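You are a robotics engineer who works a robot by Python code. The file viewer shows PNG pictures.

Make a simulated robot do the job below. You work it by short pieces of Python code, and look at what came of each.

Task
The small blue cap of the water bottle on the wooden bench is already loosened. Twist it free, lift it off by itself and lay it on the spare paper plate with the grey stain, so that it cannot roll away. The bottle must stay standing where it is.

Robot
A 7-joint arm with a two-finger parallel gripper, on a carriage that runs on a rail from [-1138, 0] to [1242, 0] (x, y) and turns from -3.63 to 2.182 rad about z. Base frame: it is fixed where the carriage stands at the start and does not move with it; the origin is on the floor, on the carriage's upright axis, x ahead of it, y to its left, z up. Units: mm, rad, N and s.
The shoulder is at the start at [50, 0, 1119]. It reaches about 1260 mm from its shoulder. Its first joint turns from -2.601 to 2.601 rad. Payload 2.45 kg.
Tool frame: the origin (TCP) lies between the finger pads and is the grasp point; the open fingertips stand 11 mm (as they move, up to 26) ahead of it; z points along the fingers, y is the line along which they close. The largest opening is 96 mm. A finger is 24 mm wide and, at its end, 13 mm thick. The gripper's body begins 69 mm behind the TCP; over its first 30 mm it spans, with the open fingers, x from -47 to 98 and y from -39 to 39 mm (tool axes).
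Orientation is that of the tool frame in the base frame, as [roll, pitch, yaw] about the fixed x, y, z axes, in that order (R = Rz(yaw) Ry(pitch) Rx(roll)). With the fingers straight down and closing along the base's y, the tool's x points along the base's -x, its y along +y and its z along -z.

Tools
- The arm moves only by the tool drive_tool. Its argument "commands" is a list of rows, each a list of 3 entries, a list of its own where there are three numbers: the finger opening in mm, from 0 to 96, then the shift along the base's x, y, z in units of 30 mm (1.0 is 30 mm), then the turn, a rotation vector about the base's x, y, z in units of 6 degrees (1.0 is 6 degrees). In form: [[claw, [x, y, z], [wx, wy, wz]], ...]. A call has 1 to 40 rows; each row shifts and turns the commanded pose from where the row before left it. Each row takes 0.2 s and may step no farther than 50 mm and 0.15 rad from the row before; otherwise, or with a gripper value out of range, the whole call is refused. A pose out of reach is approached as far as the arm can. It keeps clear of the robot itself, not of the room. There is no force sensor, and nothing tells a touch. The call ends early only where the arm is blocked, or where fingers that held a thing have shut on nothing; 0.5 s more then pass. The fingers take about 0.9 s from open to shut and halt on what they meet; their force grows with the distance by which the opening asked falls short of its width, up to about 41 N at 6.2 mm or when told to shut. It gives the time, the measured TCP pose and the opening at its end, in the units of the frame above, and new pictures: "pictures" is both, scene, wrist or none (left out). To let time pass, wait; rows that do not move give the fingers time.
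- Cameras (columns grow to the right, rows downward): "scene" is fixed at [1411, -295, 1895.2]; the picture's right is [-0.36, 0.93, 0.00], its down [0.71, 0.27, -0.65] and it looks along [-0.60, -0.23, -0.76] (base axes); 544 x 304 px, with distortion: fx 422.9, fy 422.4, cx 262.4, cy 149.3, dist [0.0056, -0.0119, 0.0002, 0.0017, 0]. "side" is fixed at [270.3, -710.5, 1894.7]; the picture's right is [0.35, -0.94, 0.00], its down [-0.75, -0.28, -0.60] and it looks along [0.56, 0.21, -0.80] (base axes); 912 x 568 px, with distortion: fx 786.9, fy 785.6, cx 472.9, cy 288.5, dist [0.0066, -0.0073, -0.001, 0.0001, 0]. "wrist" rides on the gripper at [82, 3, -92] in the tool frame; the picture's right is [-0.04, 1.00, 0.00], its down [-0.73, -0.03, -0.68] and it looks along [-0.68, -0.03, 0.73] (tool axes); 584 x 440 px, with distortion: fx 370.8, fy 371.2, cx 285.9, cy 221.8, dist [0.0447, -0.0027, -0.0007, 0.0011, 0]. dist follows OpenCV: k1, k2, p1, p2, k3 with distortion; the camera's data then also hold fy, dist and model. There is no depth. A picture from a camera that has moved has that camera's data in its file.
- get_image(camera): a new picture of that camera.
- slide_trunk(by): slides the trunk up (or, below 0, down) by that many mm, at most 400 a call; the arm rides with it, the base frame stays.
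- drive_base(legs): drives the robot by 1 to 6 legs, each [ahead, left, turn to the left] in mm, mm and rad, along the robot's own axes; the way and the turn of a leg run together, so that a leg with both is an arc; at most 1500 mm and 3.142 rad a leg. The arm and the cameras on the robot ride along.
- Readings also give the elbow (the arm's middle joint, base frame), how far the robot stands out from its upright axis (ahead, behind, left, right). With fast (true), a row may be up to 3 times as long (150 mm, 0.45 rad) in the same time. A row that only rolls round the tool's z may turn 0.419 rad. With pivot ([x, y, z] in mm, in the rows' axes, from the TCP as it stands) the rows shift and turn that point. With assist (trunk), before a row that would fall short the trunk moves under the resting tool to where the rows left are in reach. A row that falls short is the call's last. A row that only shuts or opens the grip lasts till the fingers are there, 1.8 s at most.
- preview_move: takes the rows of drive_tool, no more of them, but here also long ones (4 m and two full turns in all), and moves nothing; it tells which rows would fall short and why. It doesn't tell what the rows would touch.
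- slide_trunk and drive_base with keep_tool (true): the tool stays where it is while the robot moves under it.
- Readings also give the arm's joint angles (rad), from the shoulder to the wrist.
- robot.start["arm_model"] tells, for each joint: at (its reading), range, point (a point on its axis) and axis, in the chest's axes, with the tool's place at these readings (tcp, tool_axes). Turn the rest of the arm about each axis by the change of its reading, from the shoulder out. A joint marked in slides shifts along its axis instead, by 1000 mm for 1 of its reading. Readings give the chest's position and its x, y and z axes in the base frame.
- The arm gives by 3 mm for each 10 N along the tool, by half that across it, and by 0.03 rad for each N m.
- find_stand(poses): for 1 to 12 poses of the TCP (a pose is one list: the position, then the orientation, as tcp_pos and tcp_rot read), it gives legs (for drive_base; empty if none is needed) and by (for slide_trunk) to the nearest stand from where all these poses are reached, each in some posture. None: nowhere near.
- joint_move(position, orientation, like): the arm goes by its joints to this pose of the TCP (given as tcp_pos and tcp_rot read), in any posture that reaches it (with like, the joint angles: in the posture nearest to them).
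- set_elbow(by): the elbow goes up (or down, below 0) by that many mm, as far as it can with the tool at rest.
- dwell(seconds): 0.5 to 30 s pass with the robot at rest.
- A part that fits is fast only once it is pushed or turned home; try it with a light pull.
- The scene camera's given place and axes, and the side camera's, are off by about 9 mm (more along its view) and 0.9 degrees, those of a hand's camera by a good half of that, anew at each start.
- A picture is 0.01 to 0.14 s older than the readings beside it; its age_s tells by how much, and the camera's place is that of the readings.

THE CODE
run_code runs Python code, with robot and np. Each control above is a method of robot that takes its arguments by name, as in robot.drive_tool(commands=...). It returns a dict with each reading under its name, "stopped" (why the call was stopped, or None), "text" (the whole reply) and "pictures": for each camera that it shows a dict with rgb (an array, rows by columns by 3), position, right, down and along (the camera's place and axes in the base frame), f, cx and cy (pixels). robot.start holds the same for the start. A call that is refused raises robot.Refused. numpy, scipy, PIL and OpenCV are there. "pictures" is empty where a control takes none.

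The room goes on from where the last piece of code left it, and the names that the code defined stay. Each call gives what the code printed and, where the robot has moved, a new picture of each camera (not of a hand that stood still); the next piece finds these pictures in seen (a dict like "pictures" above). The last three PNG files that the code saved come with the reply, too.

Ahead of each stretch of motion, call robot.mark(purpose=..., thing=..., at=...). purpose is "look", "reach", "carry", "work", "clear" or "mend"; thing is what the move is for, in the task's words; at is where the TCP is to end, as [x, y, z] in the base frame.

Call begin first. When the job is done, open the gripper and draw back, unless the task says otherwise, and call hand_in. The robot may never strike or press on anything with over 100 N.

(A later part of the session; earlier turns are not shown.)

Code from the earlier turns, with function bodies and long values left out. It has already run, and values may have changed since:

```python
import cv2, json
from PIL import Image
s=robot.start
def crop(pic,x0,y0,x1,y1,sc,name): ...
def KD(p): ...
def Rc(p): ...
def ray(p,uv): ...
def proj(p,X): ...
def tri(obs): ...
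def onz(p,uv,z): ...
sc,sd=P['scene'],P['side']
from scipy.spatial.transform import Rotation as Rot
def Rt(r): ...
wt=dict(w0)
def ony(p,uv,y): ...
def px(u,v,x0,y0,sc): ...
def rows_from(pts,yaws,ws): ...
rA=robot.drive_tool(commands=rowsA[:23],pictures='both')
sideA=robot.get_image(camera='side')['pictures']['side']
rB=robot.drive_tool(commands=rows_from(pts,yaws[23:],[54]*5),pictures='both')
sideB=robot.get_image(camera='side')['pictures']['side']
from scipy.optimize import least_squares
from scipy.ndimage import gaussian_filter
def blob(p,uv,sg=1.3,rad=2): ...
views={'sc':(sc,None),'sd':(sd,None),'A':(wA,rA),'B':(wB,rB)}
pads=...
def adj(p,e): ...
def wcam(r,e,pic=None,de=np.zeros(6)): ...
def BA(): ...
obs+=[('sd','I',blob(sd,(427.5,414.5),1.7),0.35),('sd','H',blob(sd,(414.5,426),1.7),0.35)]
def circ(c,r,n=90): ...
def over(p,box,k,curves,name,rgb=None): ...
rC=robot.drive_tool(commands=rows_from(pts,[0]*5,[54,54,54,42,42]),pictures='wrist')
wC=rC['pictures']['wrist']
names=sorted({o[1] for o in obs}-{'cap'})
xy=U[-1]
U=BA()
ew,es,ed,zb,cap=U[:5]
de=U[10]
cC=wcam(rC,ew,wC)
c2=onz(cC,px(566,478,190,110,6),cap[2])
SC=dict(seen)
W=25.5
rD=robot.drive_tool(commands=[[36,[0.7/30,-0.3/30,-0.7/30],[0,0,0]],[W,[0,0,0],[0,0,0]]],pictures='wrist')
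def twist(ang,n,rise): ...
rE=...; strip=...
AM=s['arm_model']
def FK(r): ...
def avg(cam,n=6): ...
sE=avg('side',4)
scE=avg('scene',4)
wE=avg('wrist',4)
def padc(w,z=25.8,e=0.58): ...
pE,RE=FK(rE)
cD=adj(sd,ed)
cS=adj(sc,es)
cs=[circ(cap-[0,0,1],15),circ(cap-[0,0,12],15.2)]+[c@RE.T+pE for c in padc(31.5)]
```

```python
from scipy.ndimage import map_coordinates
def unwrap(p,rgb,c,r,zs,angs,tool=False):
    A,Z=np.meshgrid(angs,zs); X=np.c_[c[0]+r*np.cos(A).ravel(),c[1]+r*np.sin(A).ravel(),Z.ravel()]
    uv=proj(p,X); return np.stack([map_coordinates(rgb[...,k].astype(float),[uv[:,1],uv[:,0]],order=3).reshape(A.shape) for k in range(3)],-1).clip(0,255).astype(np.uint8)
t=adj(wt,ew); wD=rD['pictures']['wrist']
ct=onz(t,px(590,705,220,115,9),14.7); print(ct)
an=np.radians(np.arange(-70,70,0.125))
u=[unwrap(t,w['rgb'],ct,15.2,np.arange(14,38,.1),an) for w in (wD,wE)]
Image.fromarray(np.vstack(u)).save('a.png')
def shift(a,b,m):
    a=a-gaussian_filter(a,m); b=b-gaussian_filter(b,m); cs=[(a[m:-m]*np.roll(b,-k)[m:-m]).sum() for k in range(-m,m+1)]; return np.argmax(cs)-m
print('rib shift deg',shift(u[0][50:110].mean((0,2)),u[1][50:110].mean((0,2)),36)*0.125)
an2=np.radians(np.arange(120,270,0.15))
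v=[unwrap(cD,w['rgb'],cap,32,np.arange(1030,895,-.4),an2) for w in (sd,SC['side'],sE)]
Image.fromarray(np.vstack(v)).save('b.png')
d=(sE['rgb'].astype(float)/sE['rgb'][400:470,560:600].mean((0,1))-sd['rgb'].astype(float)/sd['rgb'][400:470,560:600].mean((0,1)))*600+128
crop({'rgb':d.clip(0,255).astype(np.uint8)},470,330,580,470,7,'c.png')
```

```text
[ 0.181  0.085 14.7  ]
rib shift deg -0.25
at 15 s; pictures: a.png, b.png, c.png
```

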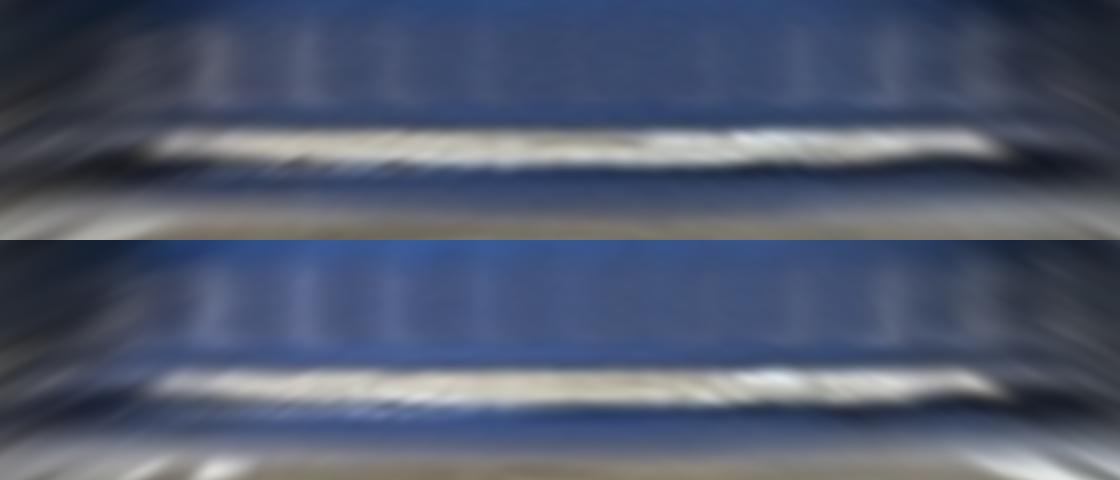

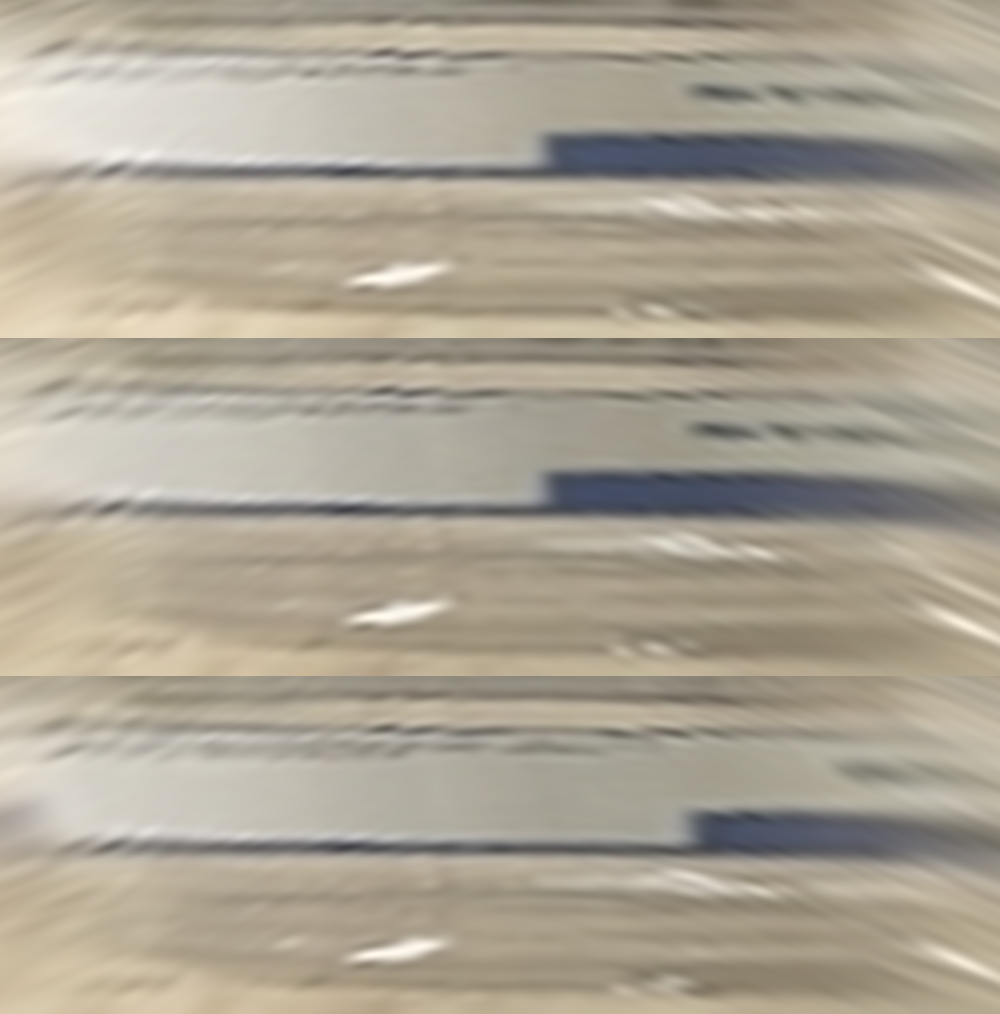

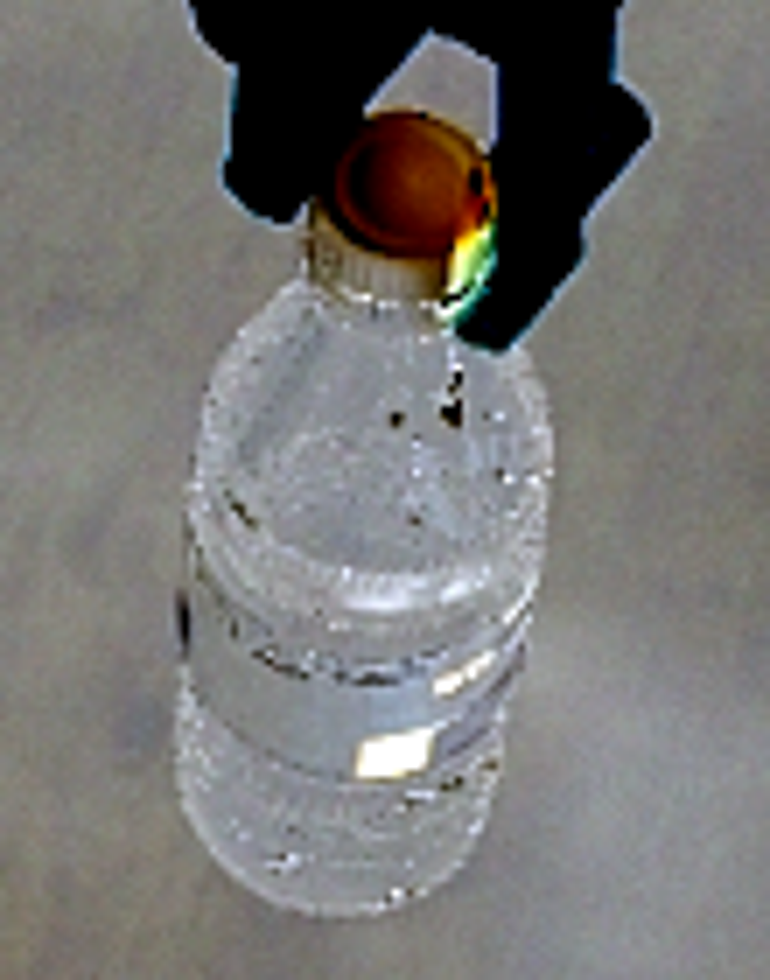

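```python
def label(pic=None):
    if pic is None: pic=robot.get_image(camera='side')['pictures']['side']
    a=np.arange(140,262,0.25); u=unwrap(cD,pic['rgb'],cap,32,np.arange(973,965,-1.),np.radians(a))[...,0].mean(0)
    g=-np.gradient(gaussian_filter(u,5)); return a[g.argmax()],round(g.max(),1)
lab0=label(sd)[0]; print(label(sd),label(sE))
def rep(r,n=''):
    p,R=FK(r); print(n,r['stopped'],'tcp',r['tcp_pos'],'fk',p.round(1),'rot',r['tcp_rot'],'w',r['width'],'q',r['joint angles'],'label',label())
robot.mark(purpose="mend",thing="water bottle, turned along with its cap",at=[750.7,-610.1,1132])
rF=robot.drive_tool(commands=twist(-0.42,3,0),pictures='wrist'); rep(rF,'back')
if abs(label()[0]-lab0)<8:
    robot.mark(purpose="work",thing="small blue cap of the water bottle",at=[750.7,-610.1,1132])
    rG=robot.drive_tool(commands=twist(0,2,-3.0)+twist(0.35,4,0),pictures='wrist'); rep(rG,'pressed twist')
    strip([rF['pictures']['wrist'],rG['pictures']['wrist']],(200,0,370,240),4,'b.png')
```

```text
(np.float64(201.75), np.float64(5.6)) (np.float64(223.75), np.float64(5.0))
back None tcp [754.0, -610.1, 1132.3] fk [ 751.2 -610.  1130.7] rot [-3.141, 0.002, -0.702] w 31.5 q [1.475, 1.824, 0.115, 0.058, -0.002, -1.826, 2.365] label (np.float64(223.5), np.float64(4.8))
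at 16 s; pictures: scene, wrist, side
```

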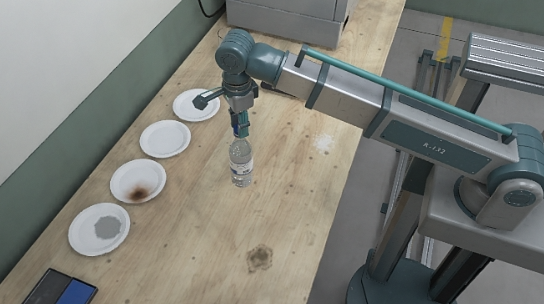

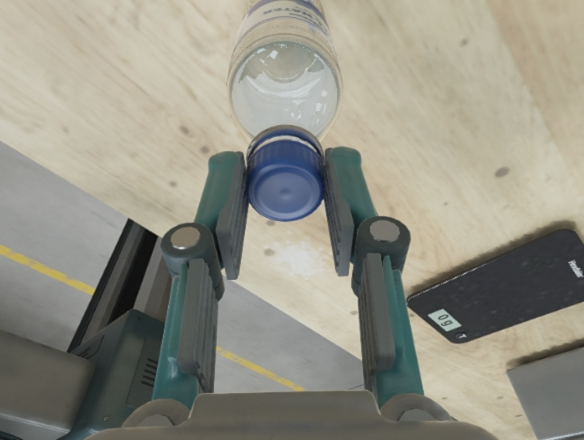

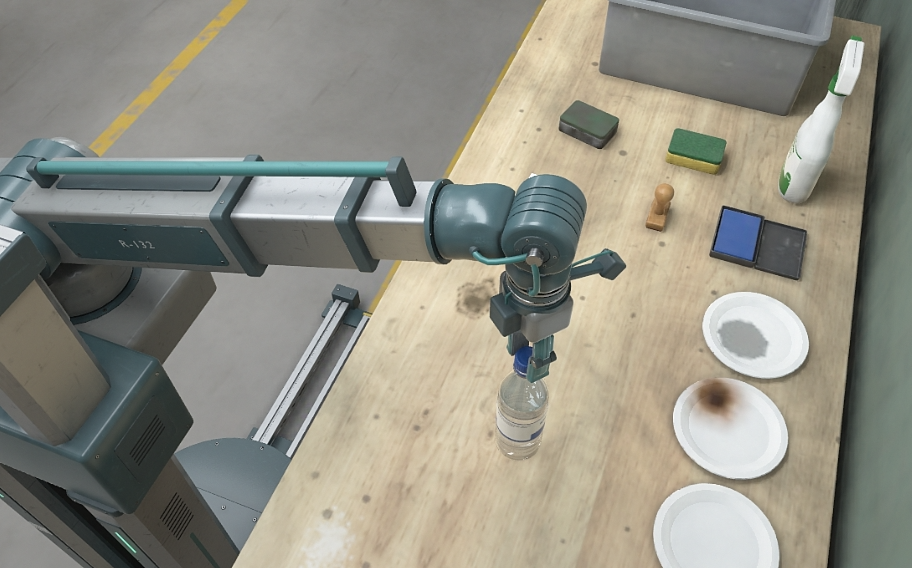

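```python
wF=avg('wrist',6)
zs=np.arange(14,46,.05); an=np.radians(np.arange(-35,35,0.25))
prof={}
for n,w in dict(D=wD,E=wE,F=wF).items():
    u=unwrap(t,w['rgb'],ct,15.2,zs,an).astype(float); prof[n]=u.mean(1)
def edges(w):
    u=unwrap(t,w['rgb'],ct,15.2,zs,an).astype(float).mean(1); out=[]
    for sig in (u[:,0],u[:,0]-u[:,2]):
        g=np.gradient(gaussian_filter(sig,6)); 
        out.append([(round(float(zs[i]),2),round(float(g[i]),1)) for i in range(200,len(g)-1) if abs(g[i])>0.6 and abs(g[i])>=abs(g[i-1]) and abs(g[i])>abs(g[i+1])])
    return out
for n,w in dict(D=wD,E=wE,F=wF).items(): print(n,*edges(w),sep='\n  ')
strip([wD,wF],(220,115,355,235),6,'a.png')
strip([wD,wE,wF],(200,0,370,240),3,'b.png')
print(rF['text'])
```

```text
D
  [(27.1, 4.2), (30.3, -4.5), (33.1, 0.8), (35.15, 1.1), (39.1, 2.6)]
  [(26.9, 1.5), (30.5, -1.2), (35.7, 0.9)]
E
  [(27.1, 4.4), (30.2, -4.3), (35.05, 1.2), (39.1, 1.7)]
  [(26.9, 1.9), (30.4, -1.6), (35.7, 1.0)]
F
  [(27.15, 4.3), (30.05, -4.6), (34.95, 1.1), (38.8, 2.7)]
  [(26.85, 1.5), (30.2, -1.3), (35.45, 1.0)]
time_s: 16.2
tcp_pos: [754.0, -610.1, 1132.3]
tcp_rot: [-3.141, 0.002, -0.702]
width: 31.5
joint angles: [1.475, 1.824, 0.115, 0.058, -0.002, -1.826, 2.365]
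elbow: [742.5, -515.6, 1323.5]
joints allow a turn about the tool's z of: [0.524, -5.236]
trunk travel left (down, up): [-694.0, 16.0]
robot x, y, heading: [645.3, -0.7, -0.003]
stands out: [807.0, 1994.0, 278.0, 691.0]
chest position: [644.9, 0.0, 1188.8]
chest axes: [[1.0, -0.003, 0.0], [0.003, 1.0, 0.0], [0.0, 0.0, 1.0]]
at 16 s; pictures: a.png, b.png
```

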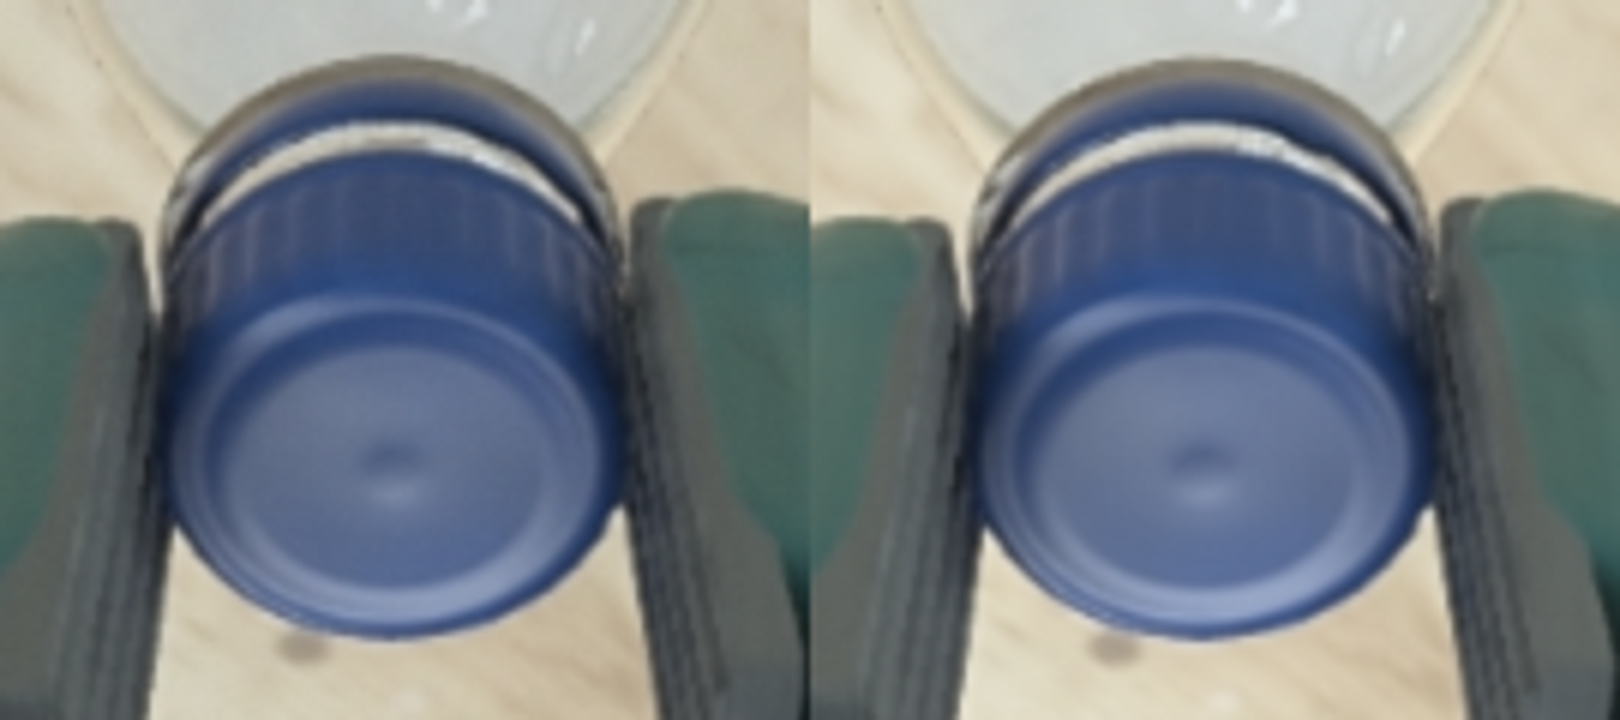

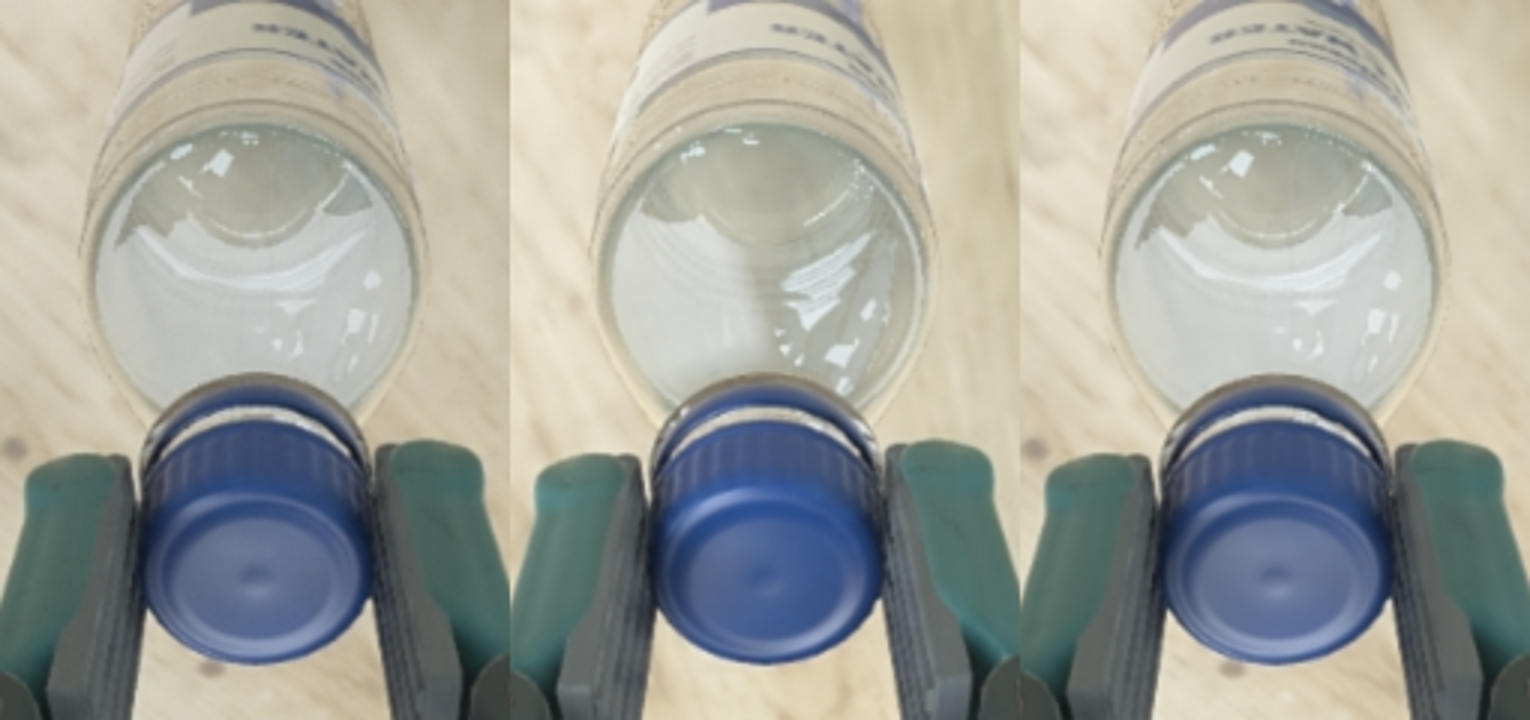

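```python
robot.mark(purpose="work",thing="small blue cap of the water bottle",at=[750.7,-610.1,1135])
l_prev=label()[0]; tot=0
for ang,n,rise in [(0.12,1,0.42),(0.40,3,0.2),(0.25,2,0.12)]:
    rG=robot.drive_tool(commands=twist(ang,n,rise),pictures='wrist'); tot+=ang; rep(rG,f'{tot:.2f}'); print(edges(rG['pictures']['wrist'])[0])
    l=label()[0]
    if l-l_prev>2 or rG['stopped']: break
    l_prev=l
strip([wF,rG['pictures']['wrist']],(200,0,370,240),4,'b.png')
```

```text
0.12 None tcp [754.0, -610.2, 1132.4] fk [ 751.2 -610.2 1131.7] rot [3.142, 0.003, -0.582] w 31.5 q [1.475, 1.826, 0.115, 0.058, -0.002, -1.826, 2.244] label (np.float64(225.5), np.float64(4.6))
[(27.1, 4.3), (30.1, -4.2), (35.0, 1.1), (38.9, 2.5)]
0.52 None tcp [754.0, -609.9, 1132.4] fk [ 751.  -610.4 1131.7] rot [-3.141, 0.001, -0.182] w 31.5 q [1.475, 1.826, 0.115, 0.058, -0.003, -1.826, 1.845] label (np.float64(248.0), np.float64(2.8))
[(27.1, 4.1), (29.95, -3.7), (34.85, 1.2), (38.9, 1.5)]
at 18 s; pictures: scene, wrist, side, b.png
```

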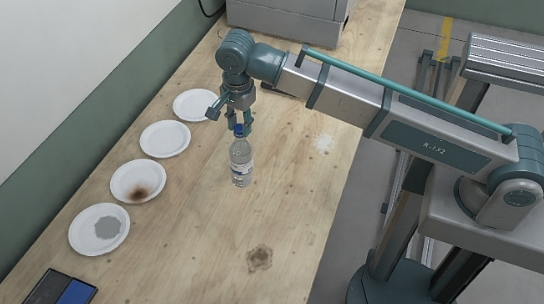

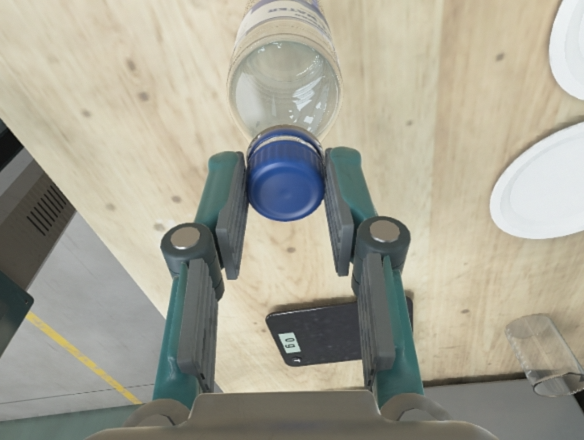

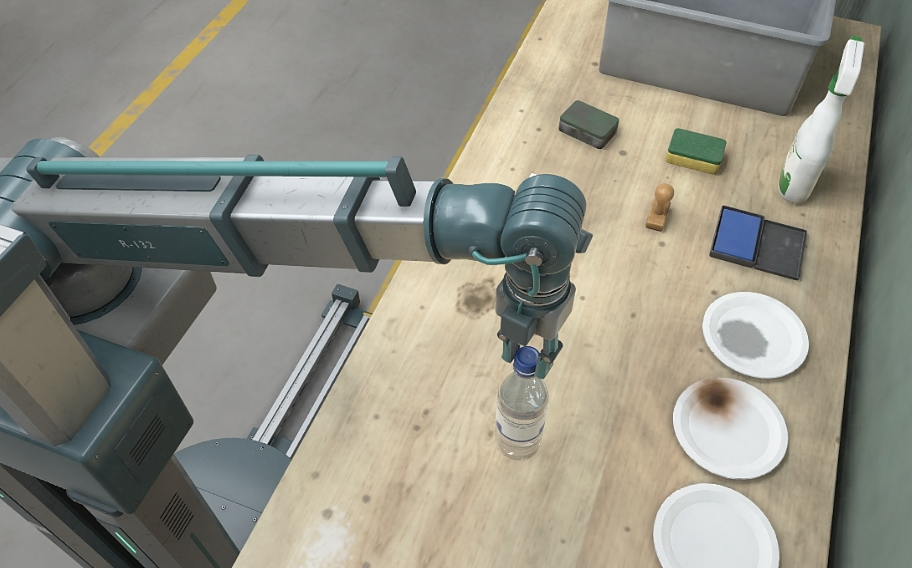

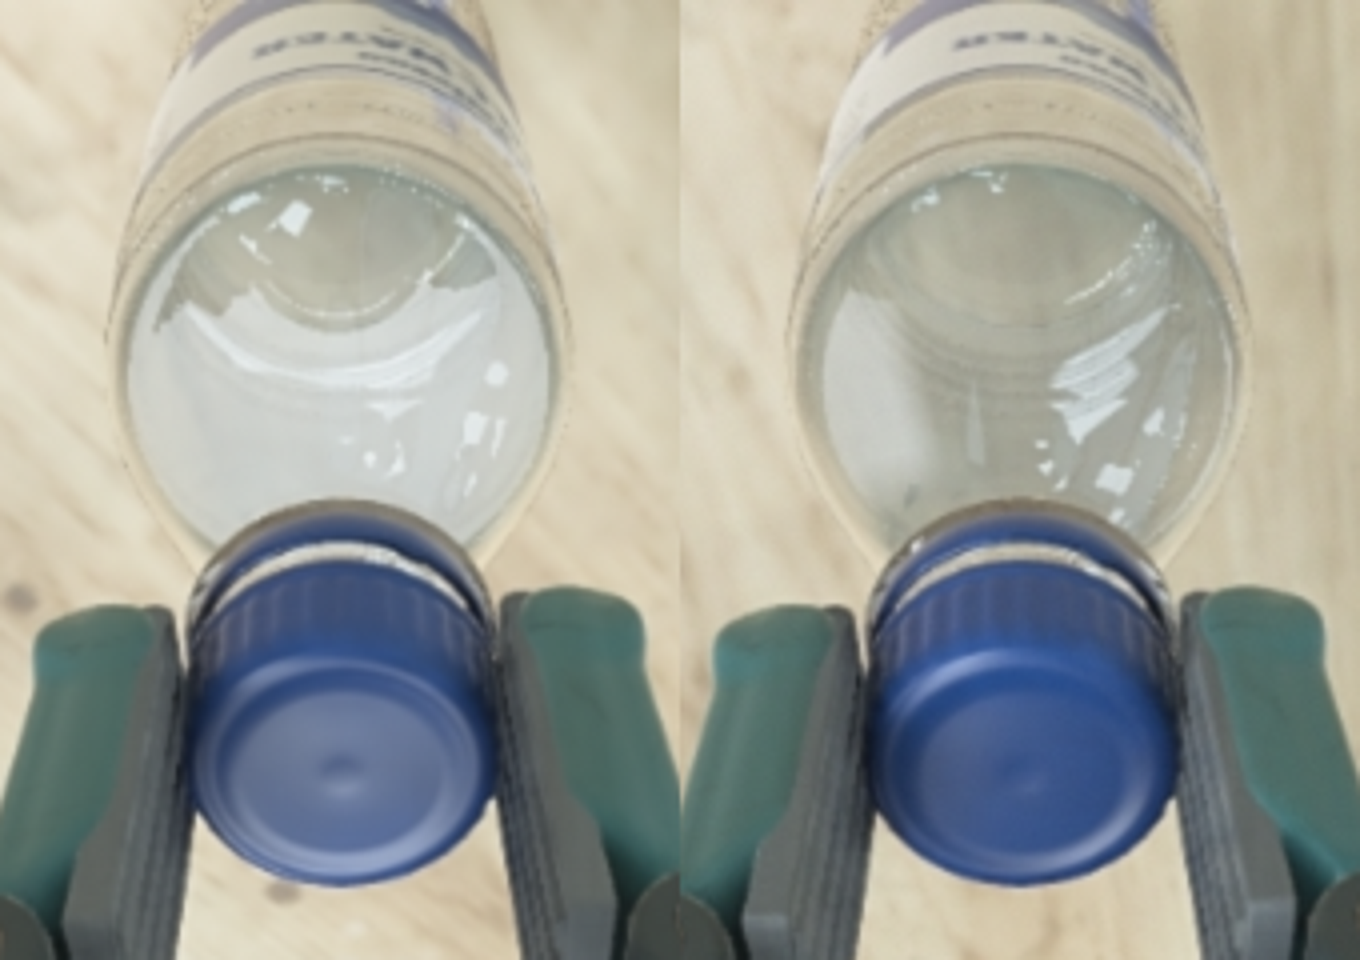

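```python
robot.mark(purpose="mend",thing="water bottle, turned along with its cap",at=[750.7,-610.1,1133])
l_prev=label()[0]
rH=robot.drive_tool(commands=twist(0,1,0.9)+twist(-0.28,2,0),pictures='wrist'); rep(rH,'back1'); print(edges(rH['pictures']['wrist'])[0])
l=label()[0]
if l_prev-l>8:
    rH=robot.drive_tool(commands=twist(-0.68,4,0),pictures='wrist'); rep(rH,'back2'); print(edges(rH['pictures']['wrist'])[0])
```

```text
back1 None tcp [750.9, -610.8, 1131.9] fk [ 749.9 -610.3 1131.7] rot [3.141, 0.004, -0.463] w 31.5 q [1.477, 1.826, 0.115, 0.058, -0.002, -1.827, 2.126] label (np.float64(233.0), np.float64(3.9))
[(27.1, 4.2), (30.1, -4.0), (34.9, 1.1), (38.9, 2.0)]
back2 None tcp [751.3, -609.7, 1132.4] fk [ 750.2 -608.4 1132.1] rot [-3.139, 0.003, -1.143] w 31.5 q [1.477, 1.827, 0.113, 0.059, 0.0, -1.831, 2.806] label (np.float64(191.5), np.float64(5.8))
[(27.1, 4.7), (30.15, -5.1), (32.2, 0.8), (35.15, 1.2), (37.5, -0.7), (38.95, 2.9)]
at 21 s; pictures: scene, wrist, side
```

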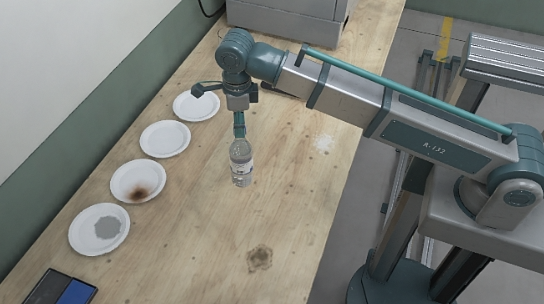

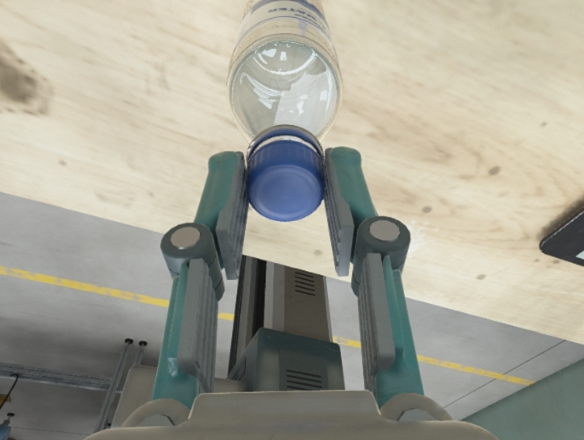

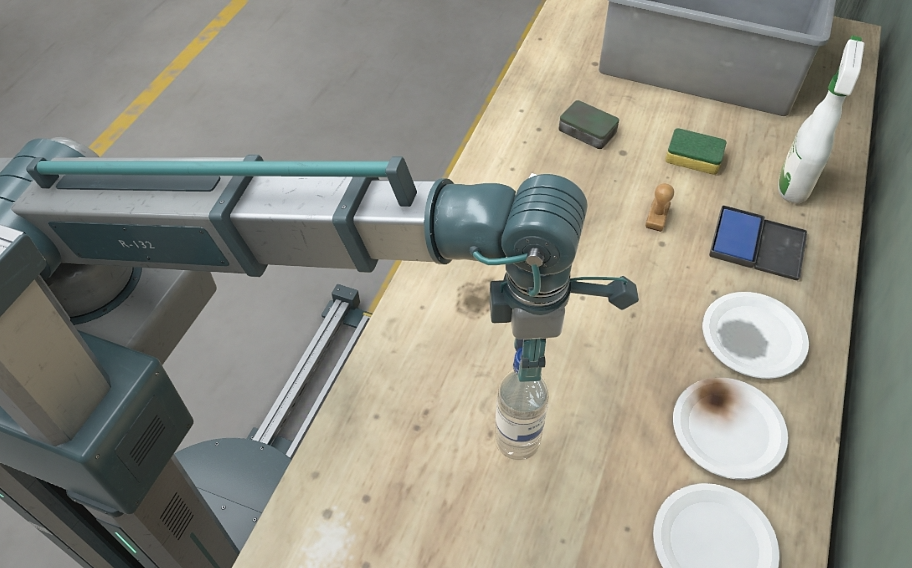

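```python
robot.mark(purpose="work",thing="small blue cap of the water bottle",at=[750.7,-610.1,1134])
l_prev=label()[0]
rI=robot.drive_tool(commands=twist(0,2,-4.6)+twist(0.4,3,0.1),pictures='wrist'); rep(rI,'p1'); print(edges(rI['pictures']['wrist'])[0])
l=label()[0]
if l-l_prev<5 and not rI['stopped']:
    l_prev=l
    rI=robot.drive_tool(commands=twist(1.0,6,0.45),pictures='wrist'); rep(rI,'p2'); print(edges(rI['pictures']['wrist'])[0])
strip([rH['pictures']['wrist'],rI['pictures']['wrist']],(200,0,370,240),4,'b.png')
```

```text
p1 None tcp [750.9, -610.7, 1131.9] fk [ 751.  -608.9 1131.9] rot [3.141, 0.001, -0.745] w 31.5 q [1.475, 1.826, 0.113, 0.059, -0.002, -1.826, 2.407] label (np.float64(191.5), np.float64(5.9))
[(27.15, 4.5), (30.25, -4.5), (32.9, 0.8), (35.0, 1.1), (38.95, 2.5)]
p2 None tcp [750.7, -610.7, 1131.9] fk [ 749.8 -608.5 1131.6] rot [3.139, 0.002, 0.255] w 31.5 q [1.477, 1.826, 0.112, 0.059, -0.002, -1.824, 1.408] label (np.float64(191.5), np.float64(5.9))
[(27.15, 3.7), (29.8, -3.4), (34.35, 1.0), (38.65, 1.7)]
at 24 s; pictures: scene, wrist, side, b.png
```

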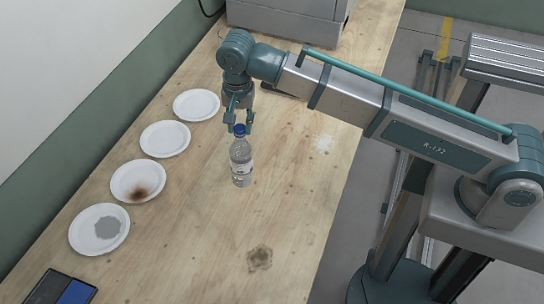

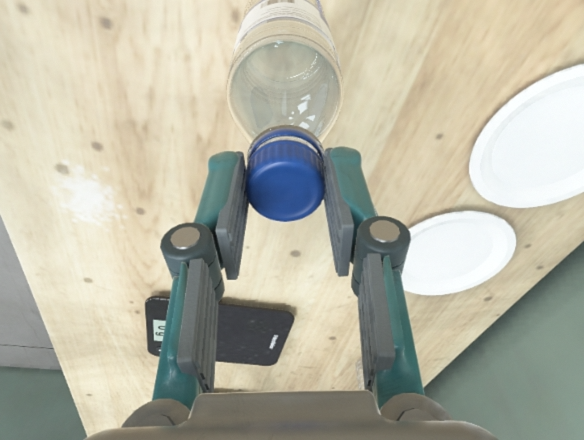

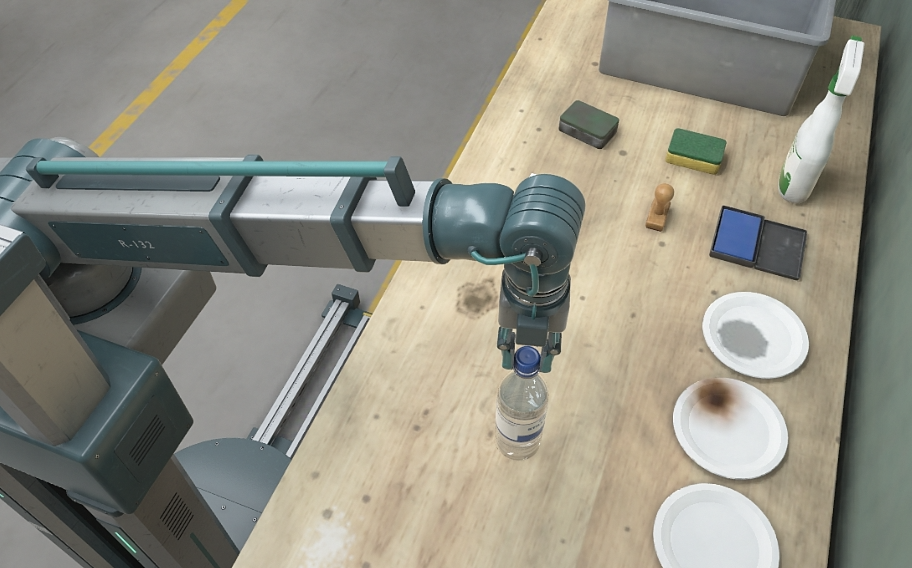

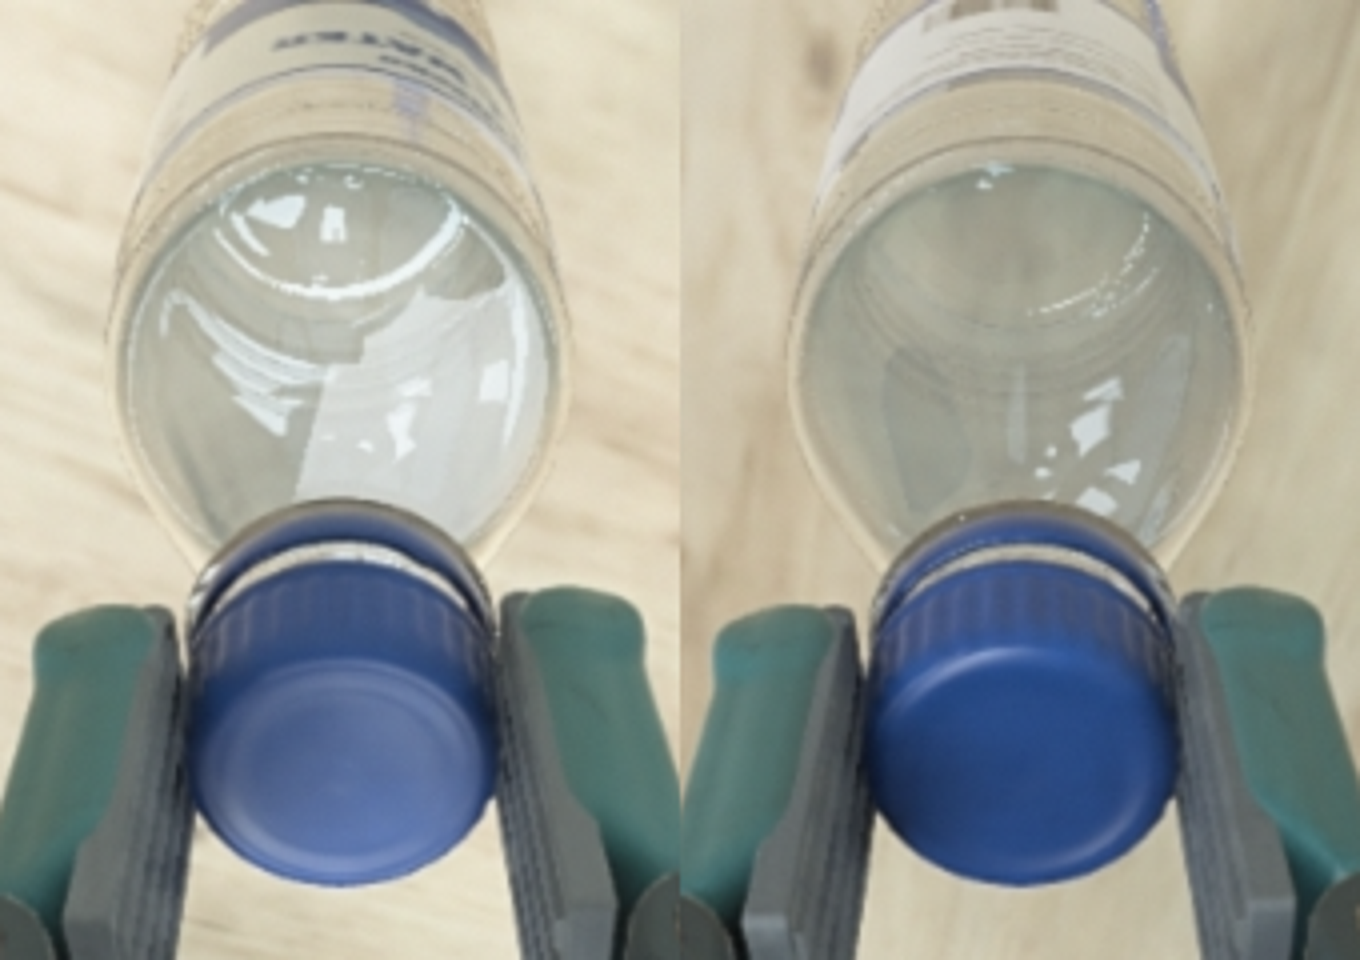

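```python
robot.mark(purpose="work",thing="small blue cap of the water bottle",at=[750.7,-610.1,1137])
rJ=robot.drive_tool(commands=twist(0.15,1,1.5)+twist(0,3,5.0),pictures='wrist'); rep(rJ,'lift'); print(edges(rJ['pictures']['wrist'])[0])
strip([rI['pictures']['wrist'],rJ['pictures']['wrist']],(200,0,370,240),4,'b.png')
strip([sd,robot.get_image(camera='side')['pictures']['side']],(470,330,580,470),6,'a.png')
```

```text
lift None tcp [752.1, -611.2, 1136.6] fk [ 751.1 -609.8 1135. ] rot [3.14, 0.003, 0.407] w 31.5 q [1.475, 1.831, 0.112, 0.061, -0.002, -1.829, 1.255] label (np.float64(191.5), np.float64(5.8))
[(27.1, 2.8), (29.55, 2.6), (33.75, -3.6), (38.3, 1.1), (42.5, 1.5)]
at 26 s; pictures: scene, wrist, side, b.png, a.png
```

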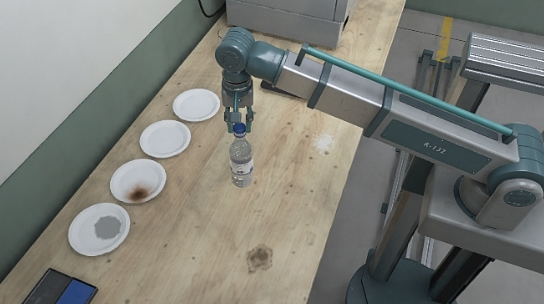

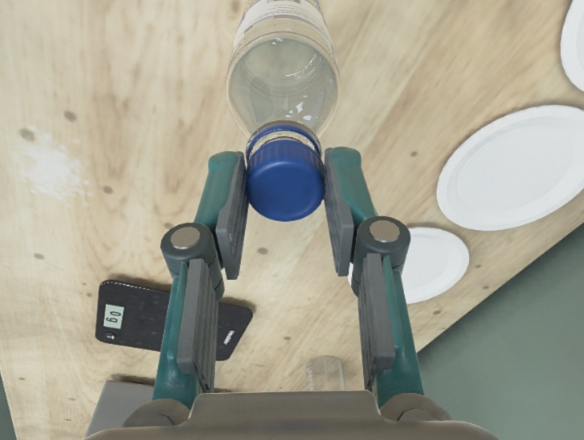

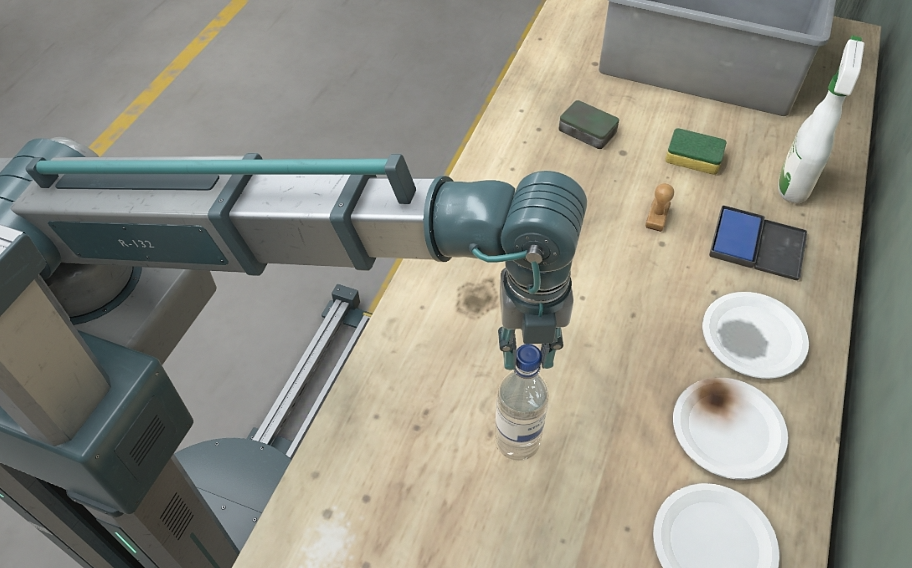

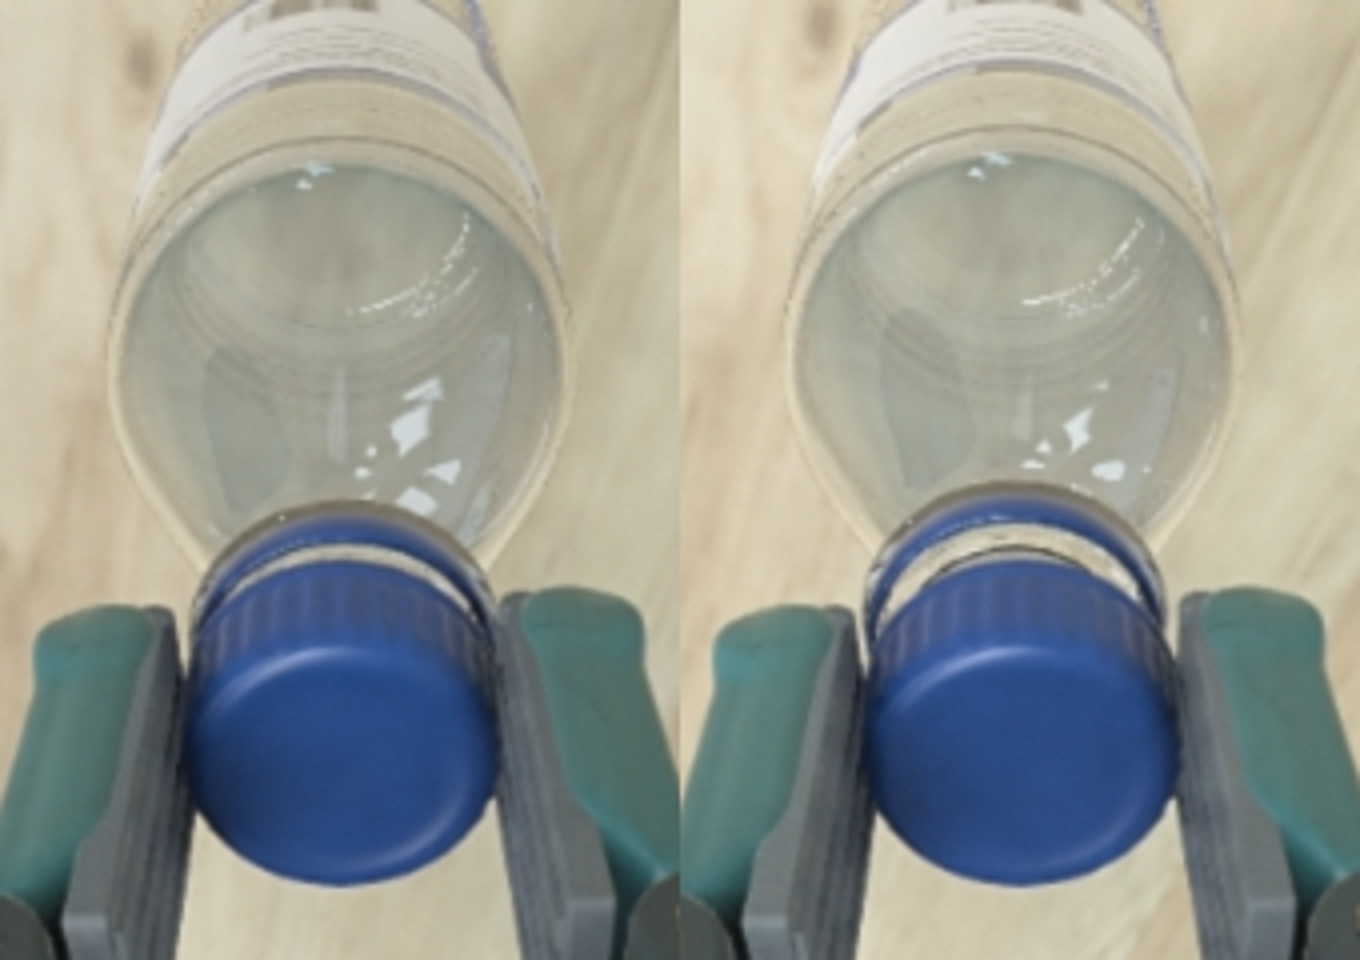

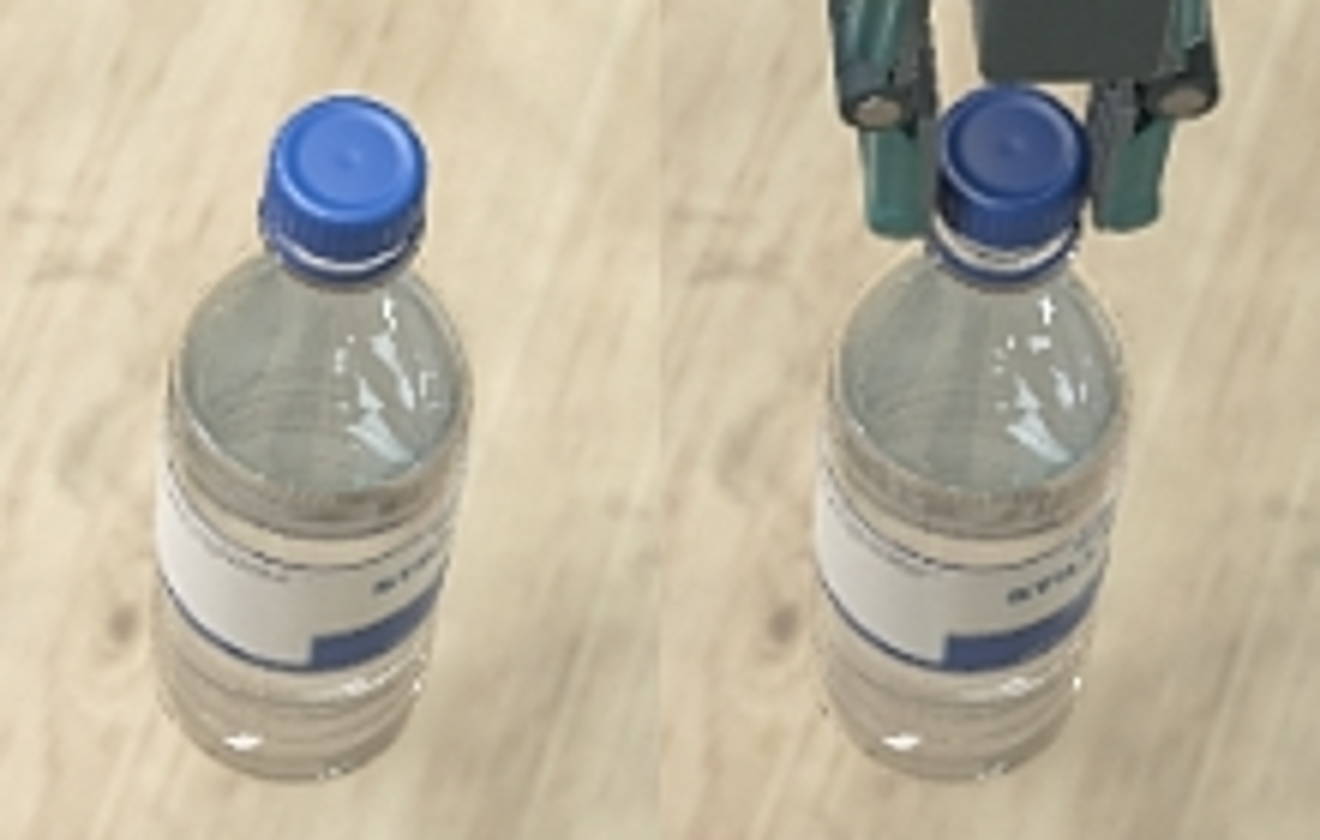

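```python
def rim(p,rgb,box,z):
    x0,y0,x1,y1=box; a=rgb.astype(int); m=((a[...,2]>a[...,0]-12)&(a.mean(2)>140)).astype(np.uint8)
    n,lab=cv2.connectedComponents(cv2.morphologyEx(m,cv2.MORPH_OPEN,np.ones((5,5))))
    mm=(lab==lab[(y0+y1)//2-12,(x0+x1)//2]).astype(np.uint8); mm[:y0]=0; mm[y1:]=0
    c=max(cv2.findContours(mm,cv2.RETR_EXTERNAL,cv2.CHAIN_APPROX_NONE)[0],key=len)[:,0]
    X=np.array([onz(p,u,z)[:2] for u in c]); so=least_squares(lambda x:np.linalg.norm(X-x[:2],axis=1)-x[2],[*X.mean(0),75],loss='soft_l1'); return so.x
a=rim(cD,sd['rgb'],(700,288,812,379),zb+12); b=rim(cS,sc['rgb'],(65,201,133,260),zb+12); print(a,b)
PL=(a[:2]+b[:2])/2; print(PL, tri([(cS,(107.3,226.8)),(cD,(742.7,339))]))
assert np.linalg.norm(PL-[1040,-892])<20
robot.mark(purpose="carry",thing="small blue cap to the paper plate with the grey stain",at=[float(PL[0]),float(PL[1]),927])
p0=np.array([751.3,-610.3,1136.]); p1=p0+[0,0,30]; p3=np.array([*PL,960.])
pts=[p0,p0+[0,0,7],p0+[0,0,17],p1]
B=[p1,p1+[50,-50,30],p3+[-10,10,190],p3]
for u in np.linspace(0,1,15)[1:]:
    v=u+0.3*u*u*(1-u); pts.append((1-v)**3*B[0]+3*v*(1-v)**2*B[1]+3*v*v*(1-v)*B[2]+v**3*B[3])
print(np.round(pts),np.linalg.norm(np.diff(pts,axis=0),axis=1).round())
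rows=rows_from(pts,[0]*len(pts),[W]*len(pts))
pv=robot.preview_move(commands=rows)['text']; print(pv)
if 'every row is in reach' in pv:
    rK=robot.drive_tool(commands=rows,pictures='wrist'); rep(rK); print(rK['text'])
```

```text
[1040.424 -891.635   77.7  ] [1039.791 -891.649   77.476]
[1040.107 -891.642] (array([1027.696, -876.915,  903.516]), [np.float64(0.02176966733837848), np.float64(0.02176966733817329)])
[[ 751. -610. 1136.]
 [ 751. -610. 1143.]
 [ 751. -610. 1153.]
 [ 751. -610. 1166.]
 [ 765. -624. 1171.]
 [ 784. -643. 1174.]
 [ 808. -666. 1174.]
 [ 835. -692. 1170.]
 [ 865. -721. 1163.]
 [ 895. -751. 1153.]
 [ 925. -780. 1138.]
 [ 953. -807. 1120.]
 [ 979. -832. 1098.]
 [1000. -853. 1074.]
 [1017. -869. 1047.]
 [1029. -881. 1018.]
 [1037. -888.  989.]
 [1040. -892.  960.]] [ 7. 10. 13. 20. 27. 33. 38. 42. 44. 44. 43. 41. 39. 36. 33. 31. 29.]
every row is in reach
 None tcp [1040.7, -892.2, 958.8] fk [1041.  -891.7  958.9] rot [3.14, 0.003, 0.407] w 31.5 q [1.197, 1.557, 0.271, 0.225, -0.002, -1.555, 1.534] label (np.float64(191.5), np.float64(5.9))
time_s: 29.4
tcp_pos: [1040.7, -892.2, 958.8]
tcp_rot: [3.14, 0.003, 0.407]
width: 31.5
joint angles: [1.197, 1.557, 0.271, 0.225, -0.002, -1.555, 1.534]
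elbow: [1007.2, -796.3, 1177.5]
joints allow a turn about the tool's z of: [1.396, -4.538]
trunk travel left (down, up): [-694.0, 16.0]
robot x, y, heading: [645.3, -0.7, -0.003]
stands out: [807.0, 1994.0, 278.0, 938.0]
chest position: [644.8, 0.0, 1188.8]
chest axes: [[1.0, -0.003, 0.0], [0.003, 1.0, 0.0], [0.0, 0.0, 1.0]]
at 29 s; pictures: scene, wrist, side
```

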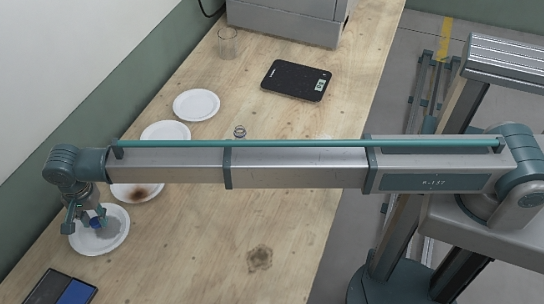

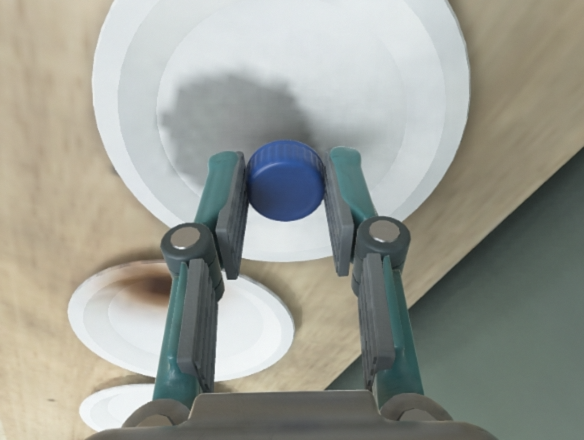

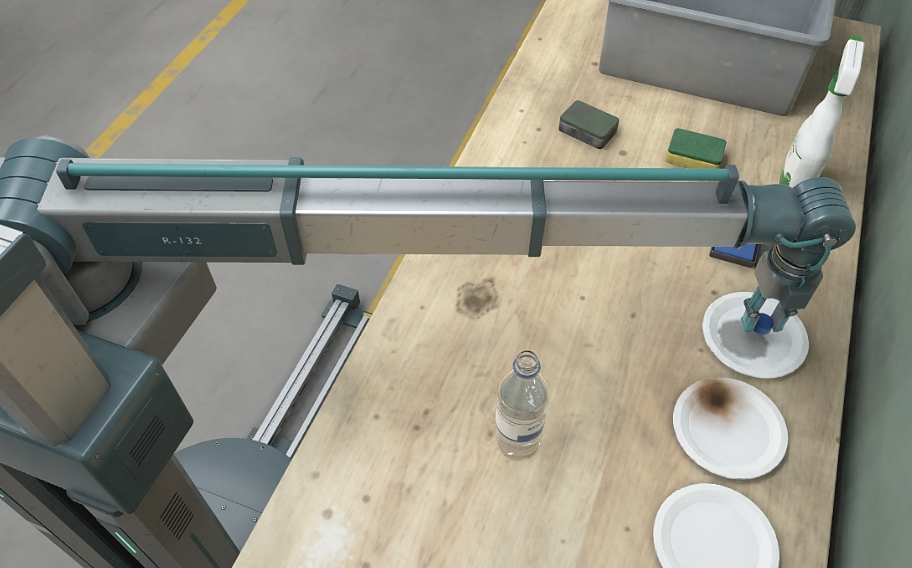

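```python
wK=avg('wrist',4); cK=wcam(rK,ew,wK)
def ortho(p,rgb,z,half=85,res=0.25):
    g=np.arange(-half,half,res); X,Y=np.meshgrid(PL[0]+g,PL[1]-g); uv=proj(p,np.c_[X.ravel(),Y.ravel(),np.full(X.size,z)])
    return map_coordinates(rgb.astype(float).mean(2),[uv[:,1],uv[:,0]],order=3).reshape(X.shape)
sdm=np.mean([x['rgb'].astype(float) for x in (sd,sideA,sideB,sE,sE)],0)
def hp(a,k=12): return ((a-gaussian_filter(a,14))*k+128).clip(0,255).astype(np.uint8)
o1=ortho(cD,sdm,902); o2=ortho(cK,wK['rgb'],902)
Image.fromarray(np.hstack([hp(o1),hp(o2)])).save('a.png')
Image.fromarray(np.hstack([o1,o2]).clip(0,255).astype(np.uint8)).save('b.png')
# rim from wrist
a=wK['rgb'].astype(int); m=(a[...,2]>a[...,0]-15)
pp=[]
for v in range(5,190,5): pp.append((np.argmax(m[v,60:200])+60-.5,v))
for v in range(5,200,5): pp.append((500-np.argmax(m[v,500:380:-1])+.5,v))
for u in range(250,320,5): pp.append((u,290-np.argmax(m[290:230:-1,u])+.5))
for z in (908,911,914,917):
    X=np.array([onz(cK,u,z)[:2] for u in pp]); so=least_squares(lambda x:np.linalg.norm(X-x[:2],axis=1)-x[2],[*PL,75],loss='soft_l1'); print(z,so.x,np.abs(so.fun).mean(),rim(cD,sd['rgb'],(700,288,812,379),z),rim(cS,sc['rgb'],(65,201,133,260),z))
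```

```text
908 [1039.12  -891.802   79.066] 1.733810192622029 [1041.737 -891.944   77.832] [1039.167 -892.674   77.609]
911 [1040.801 -891.16    77.433] 1.6988744403161276 [1039.385 -891.39    77.596] [1040.285 -890.838   77.37 ]
914 [1042.482 -890.519   75.8  ] 1.663940517542578 [1037.034 -890.837   77.359] [1041.402 -889.003   77.132]
917 [1044.164 -889.877   74.168] 1.6290084757946286 [1034.682 -890.284   77.122] [1042.52  -887.167   76.893]
at 29 s; pictures: a.png, b.png
```

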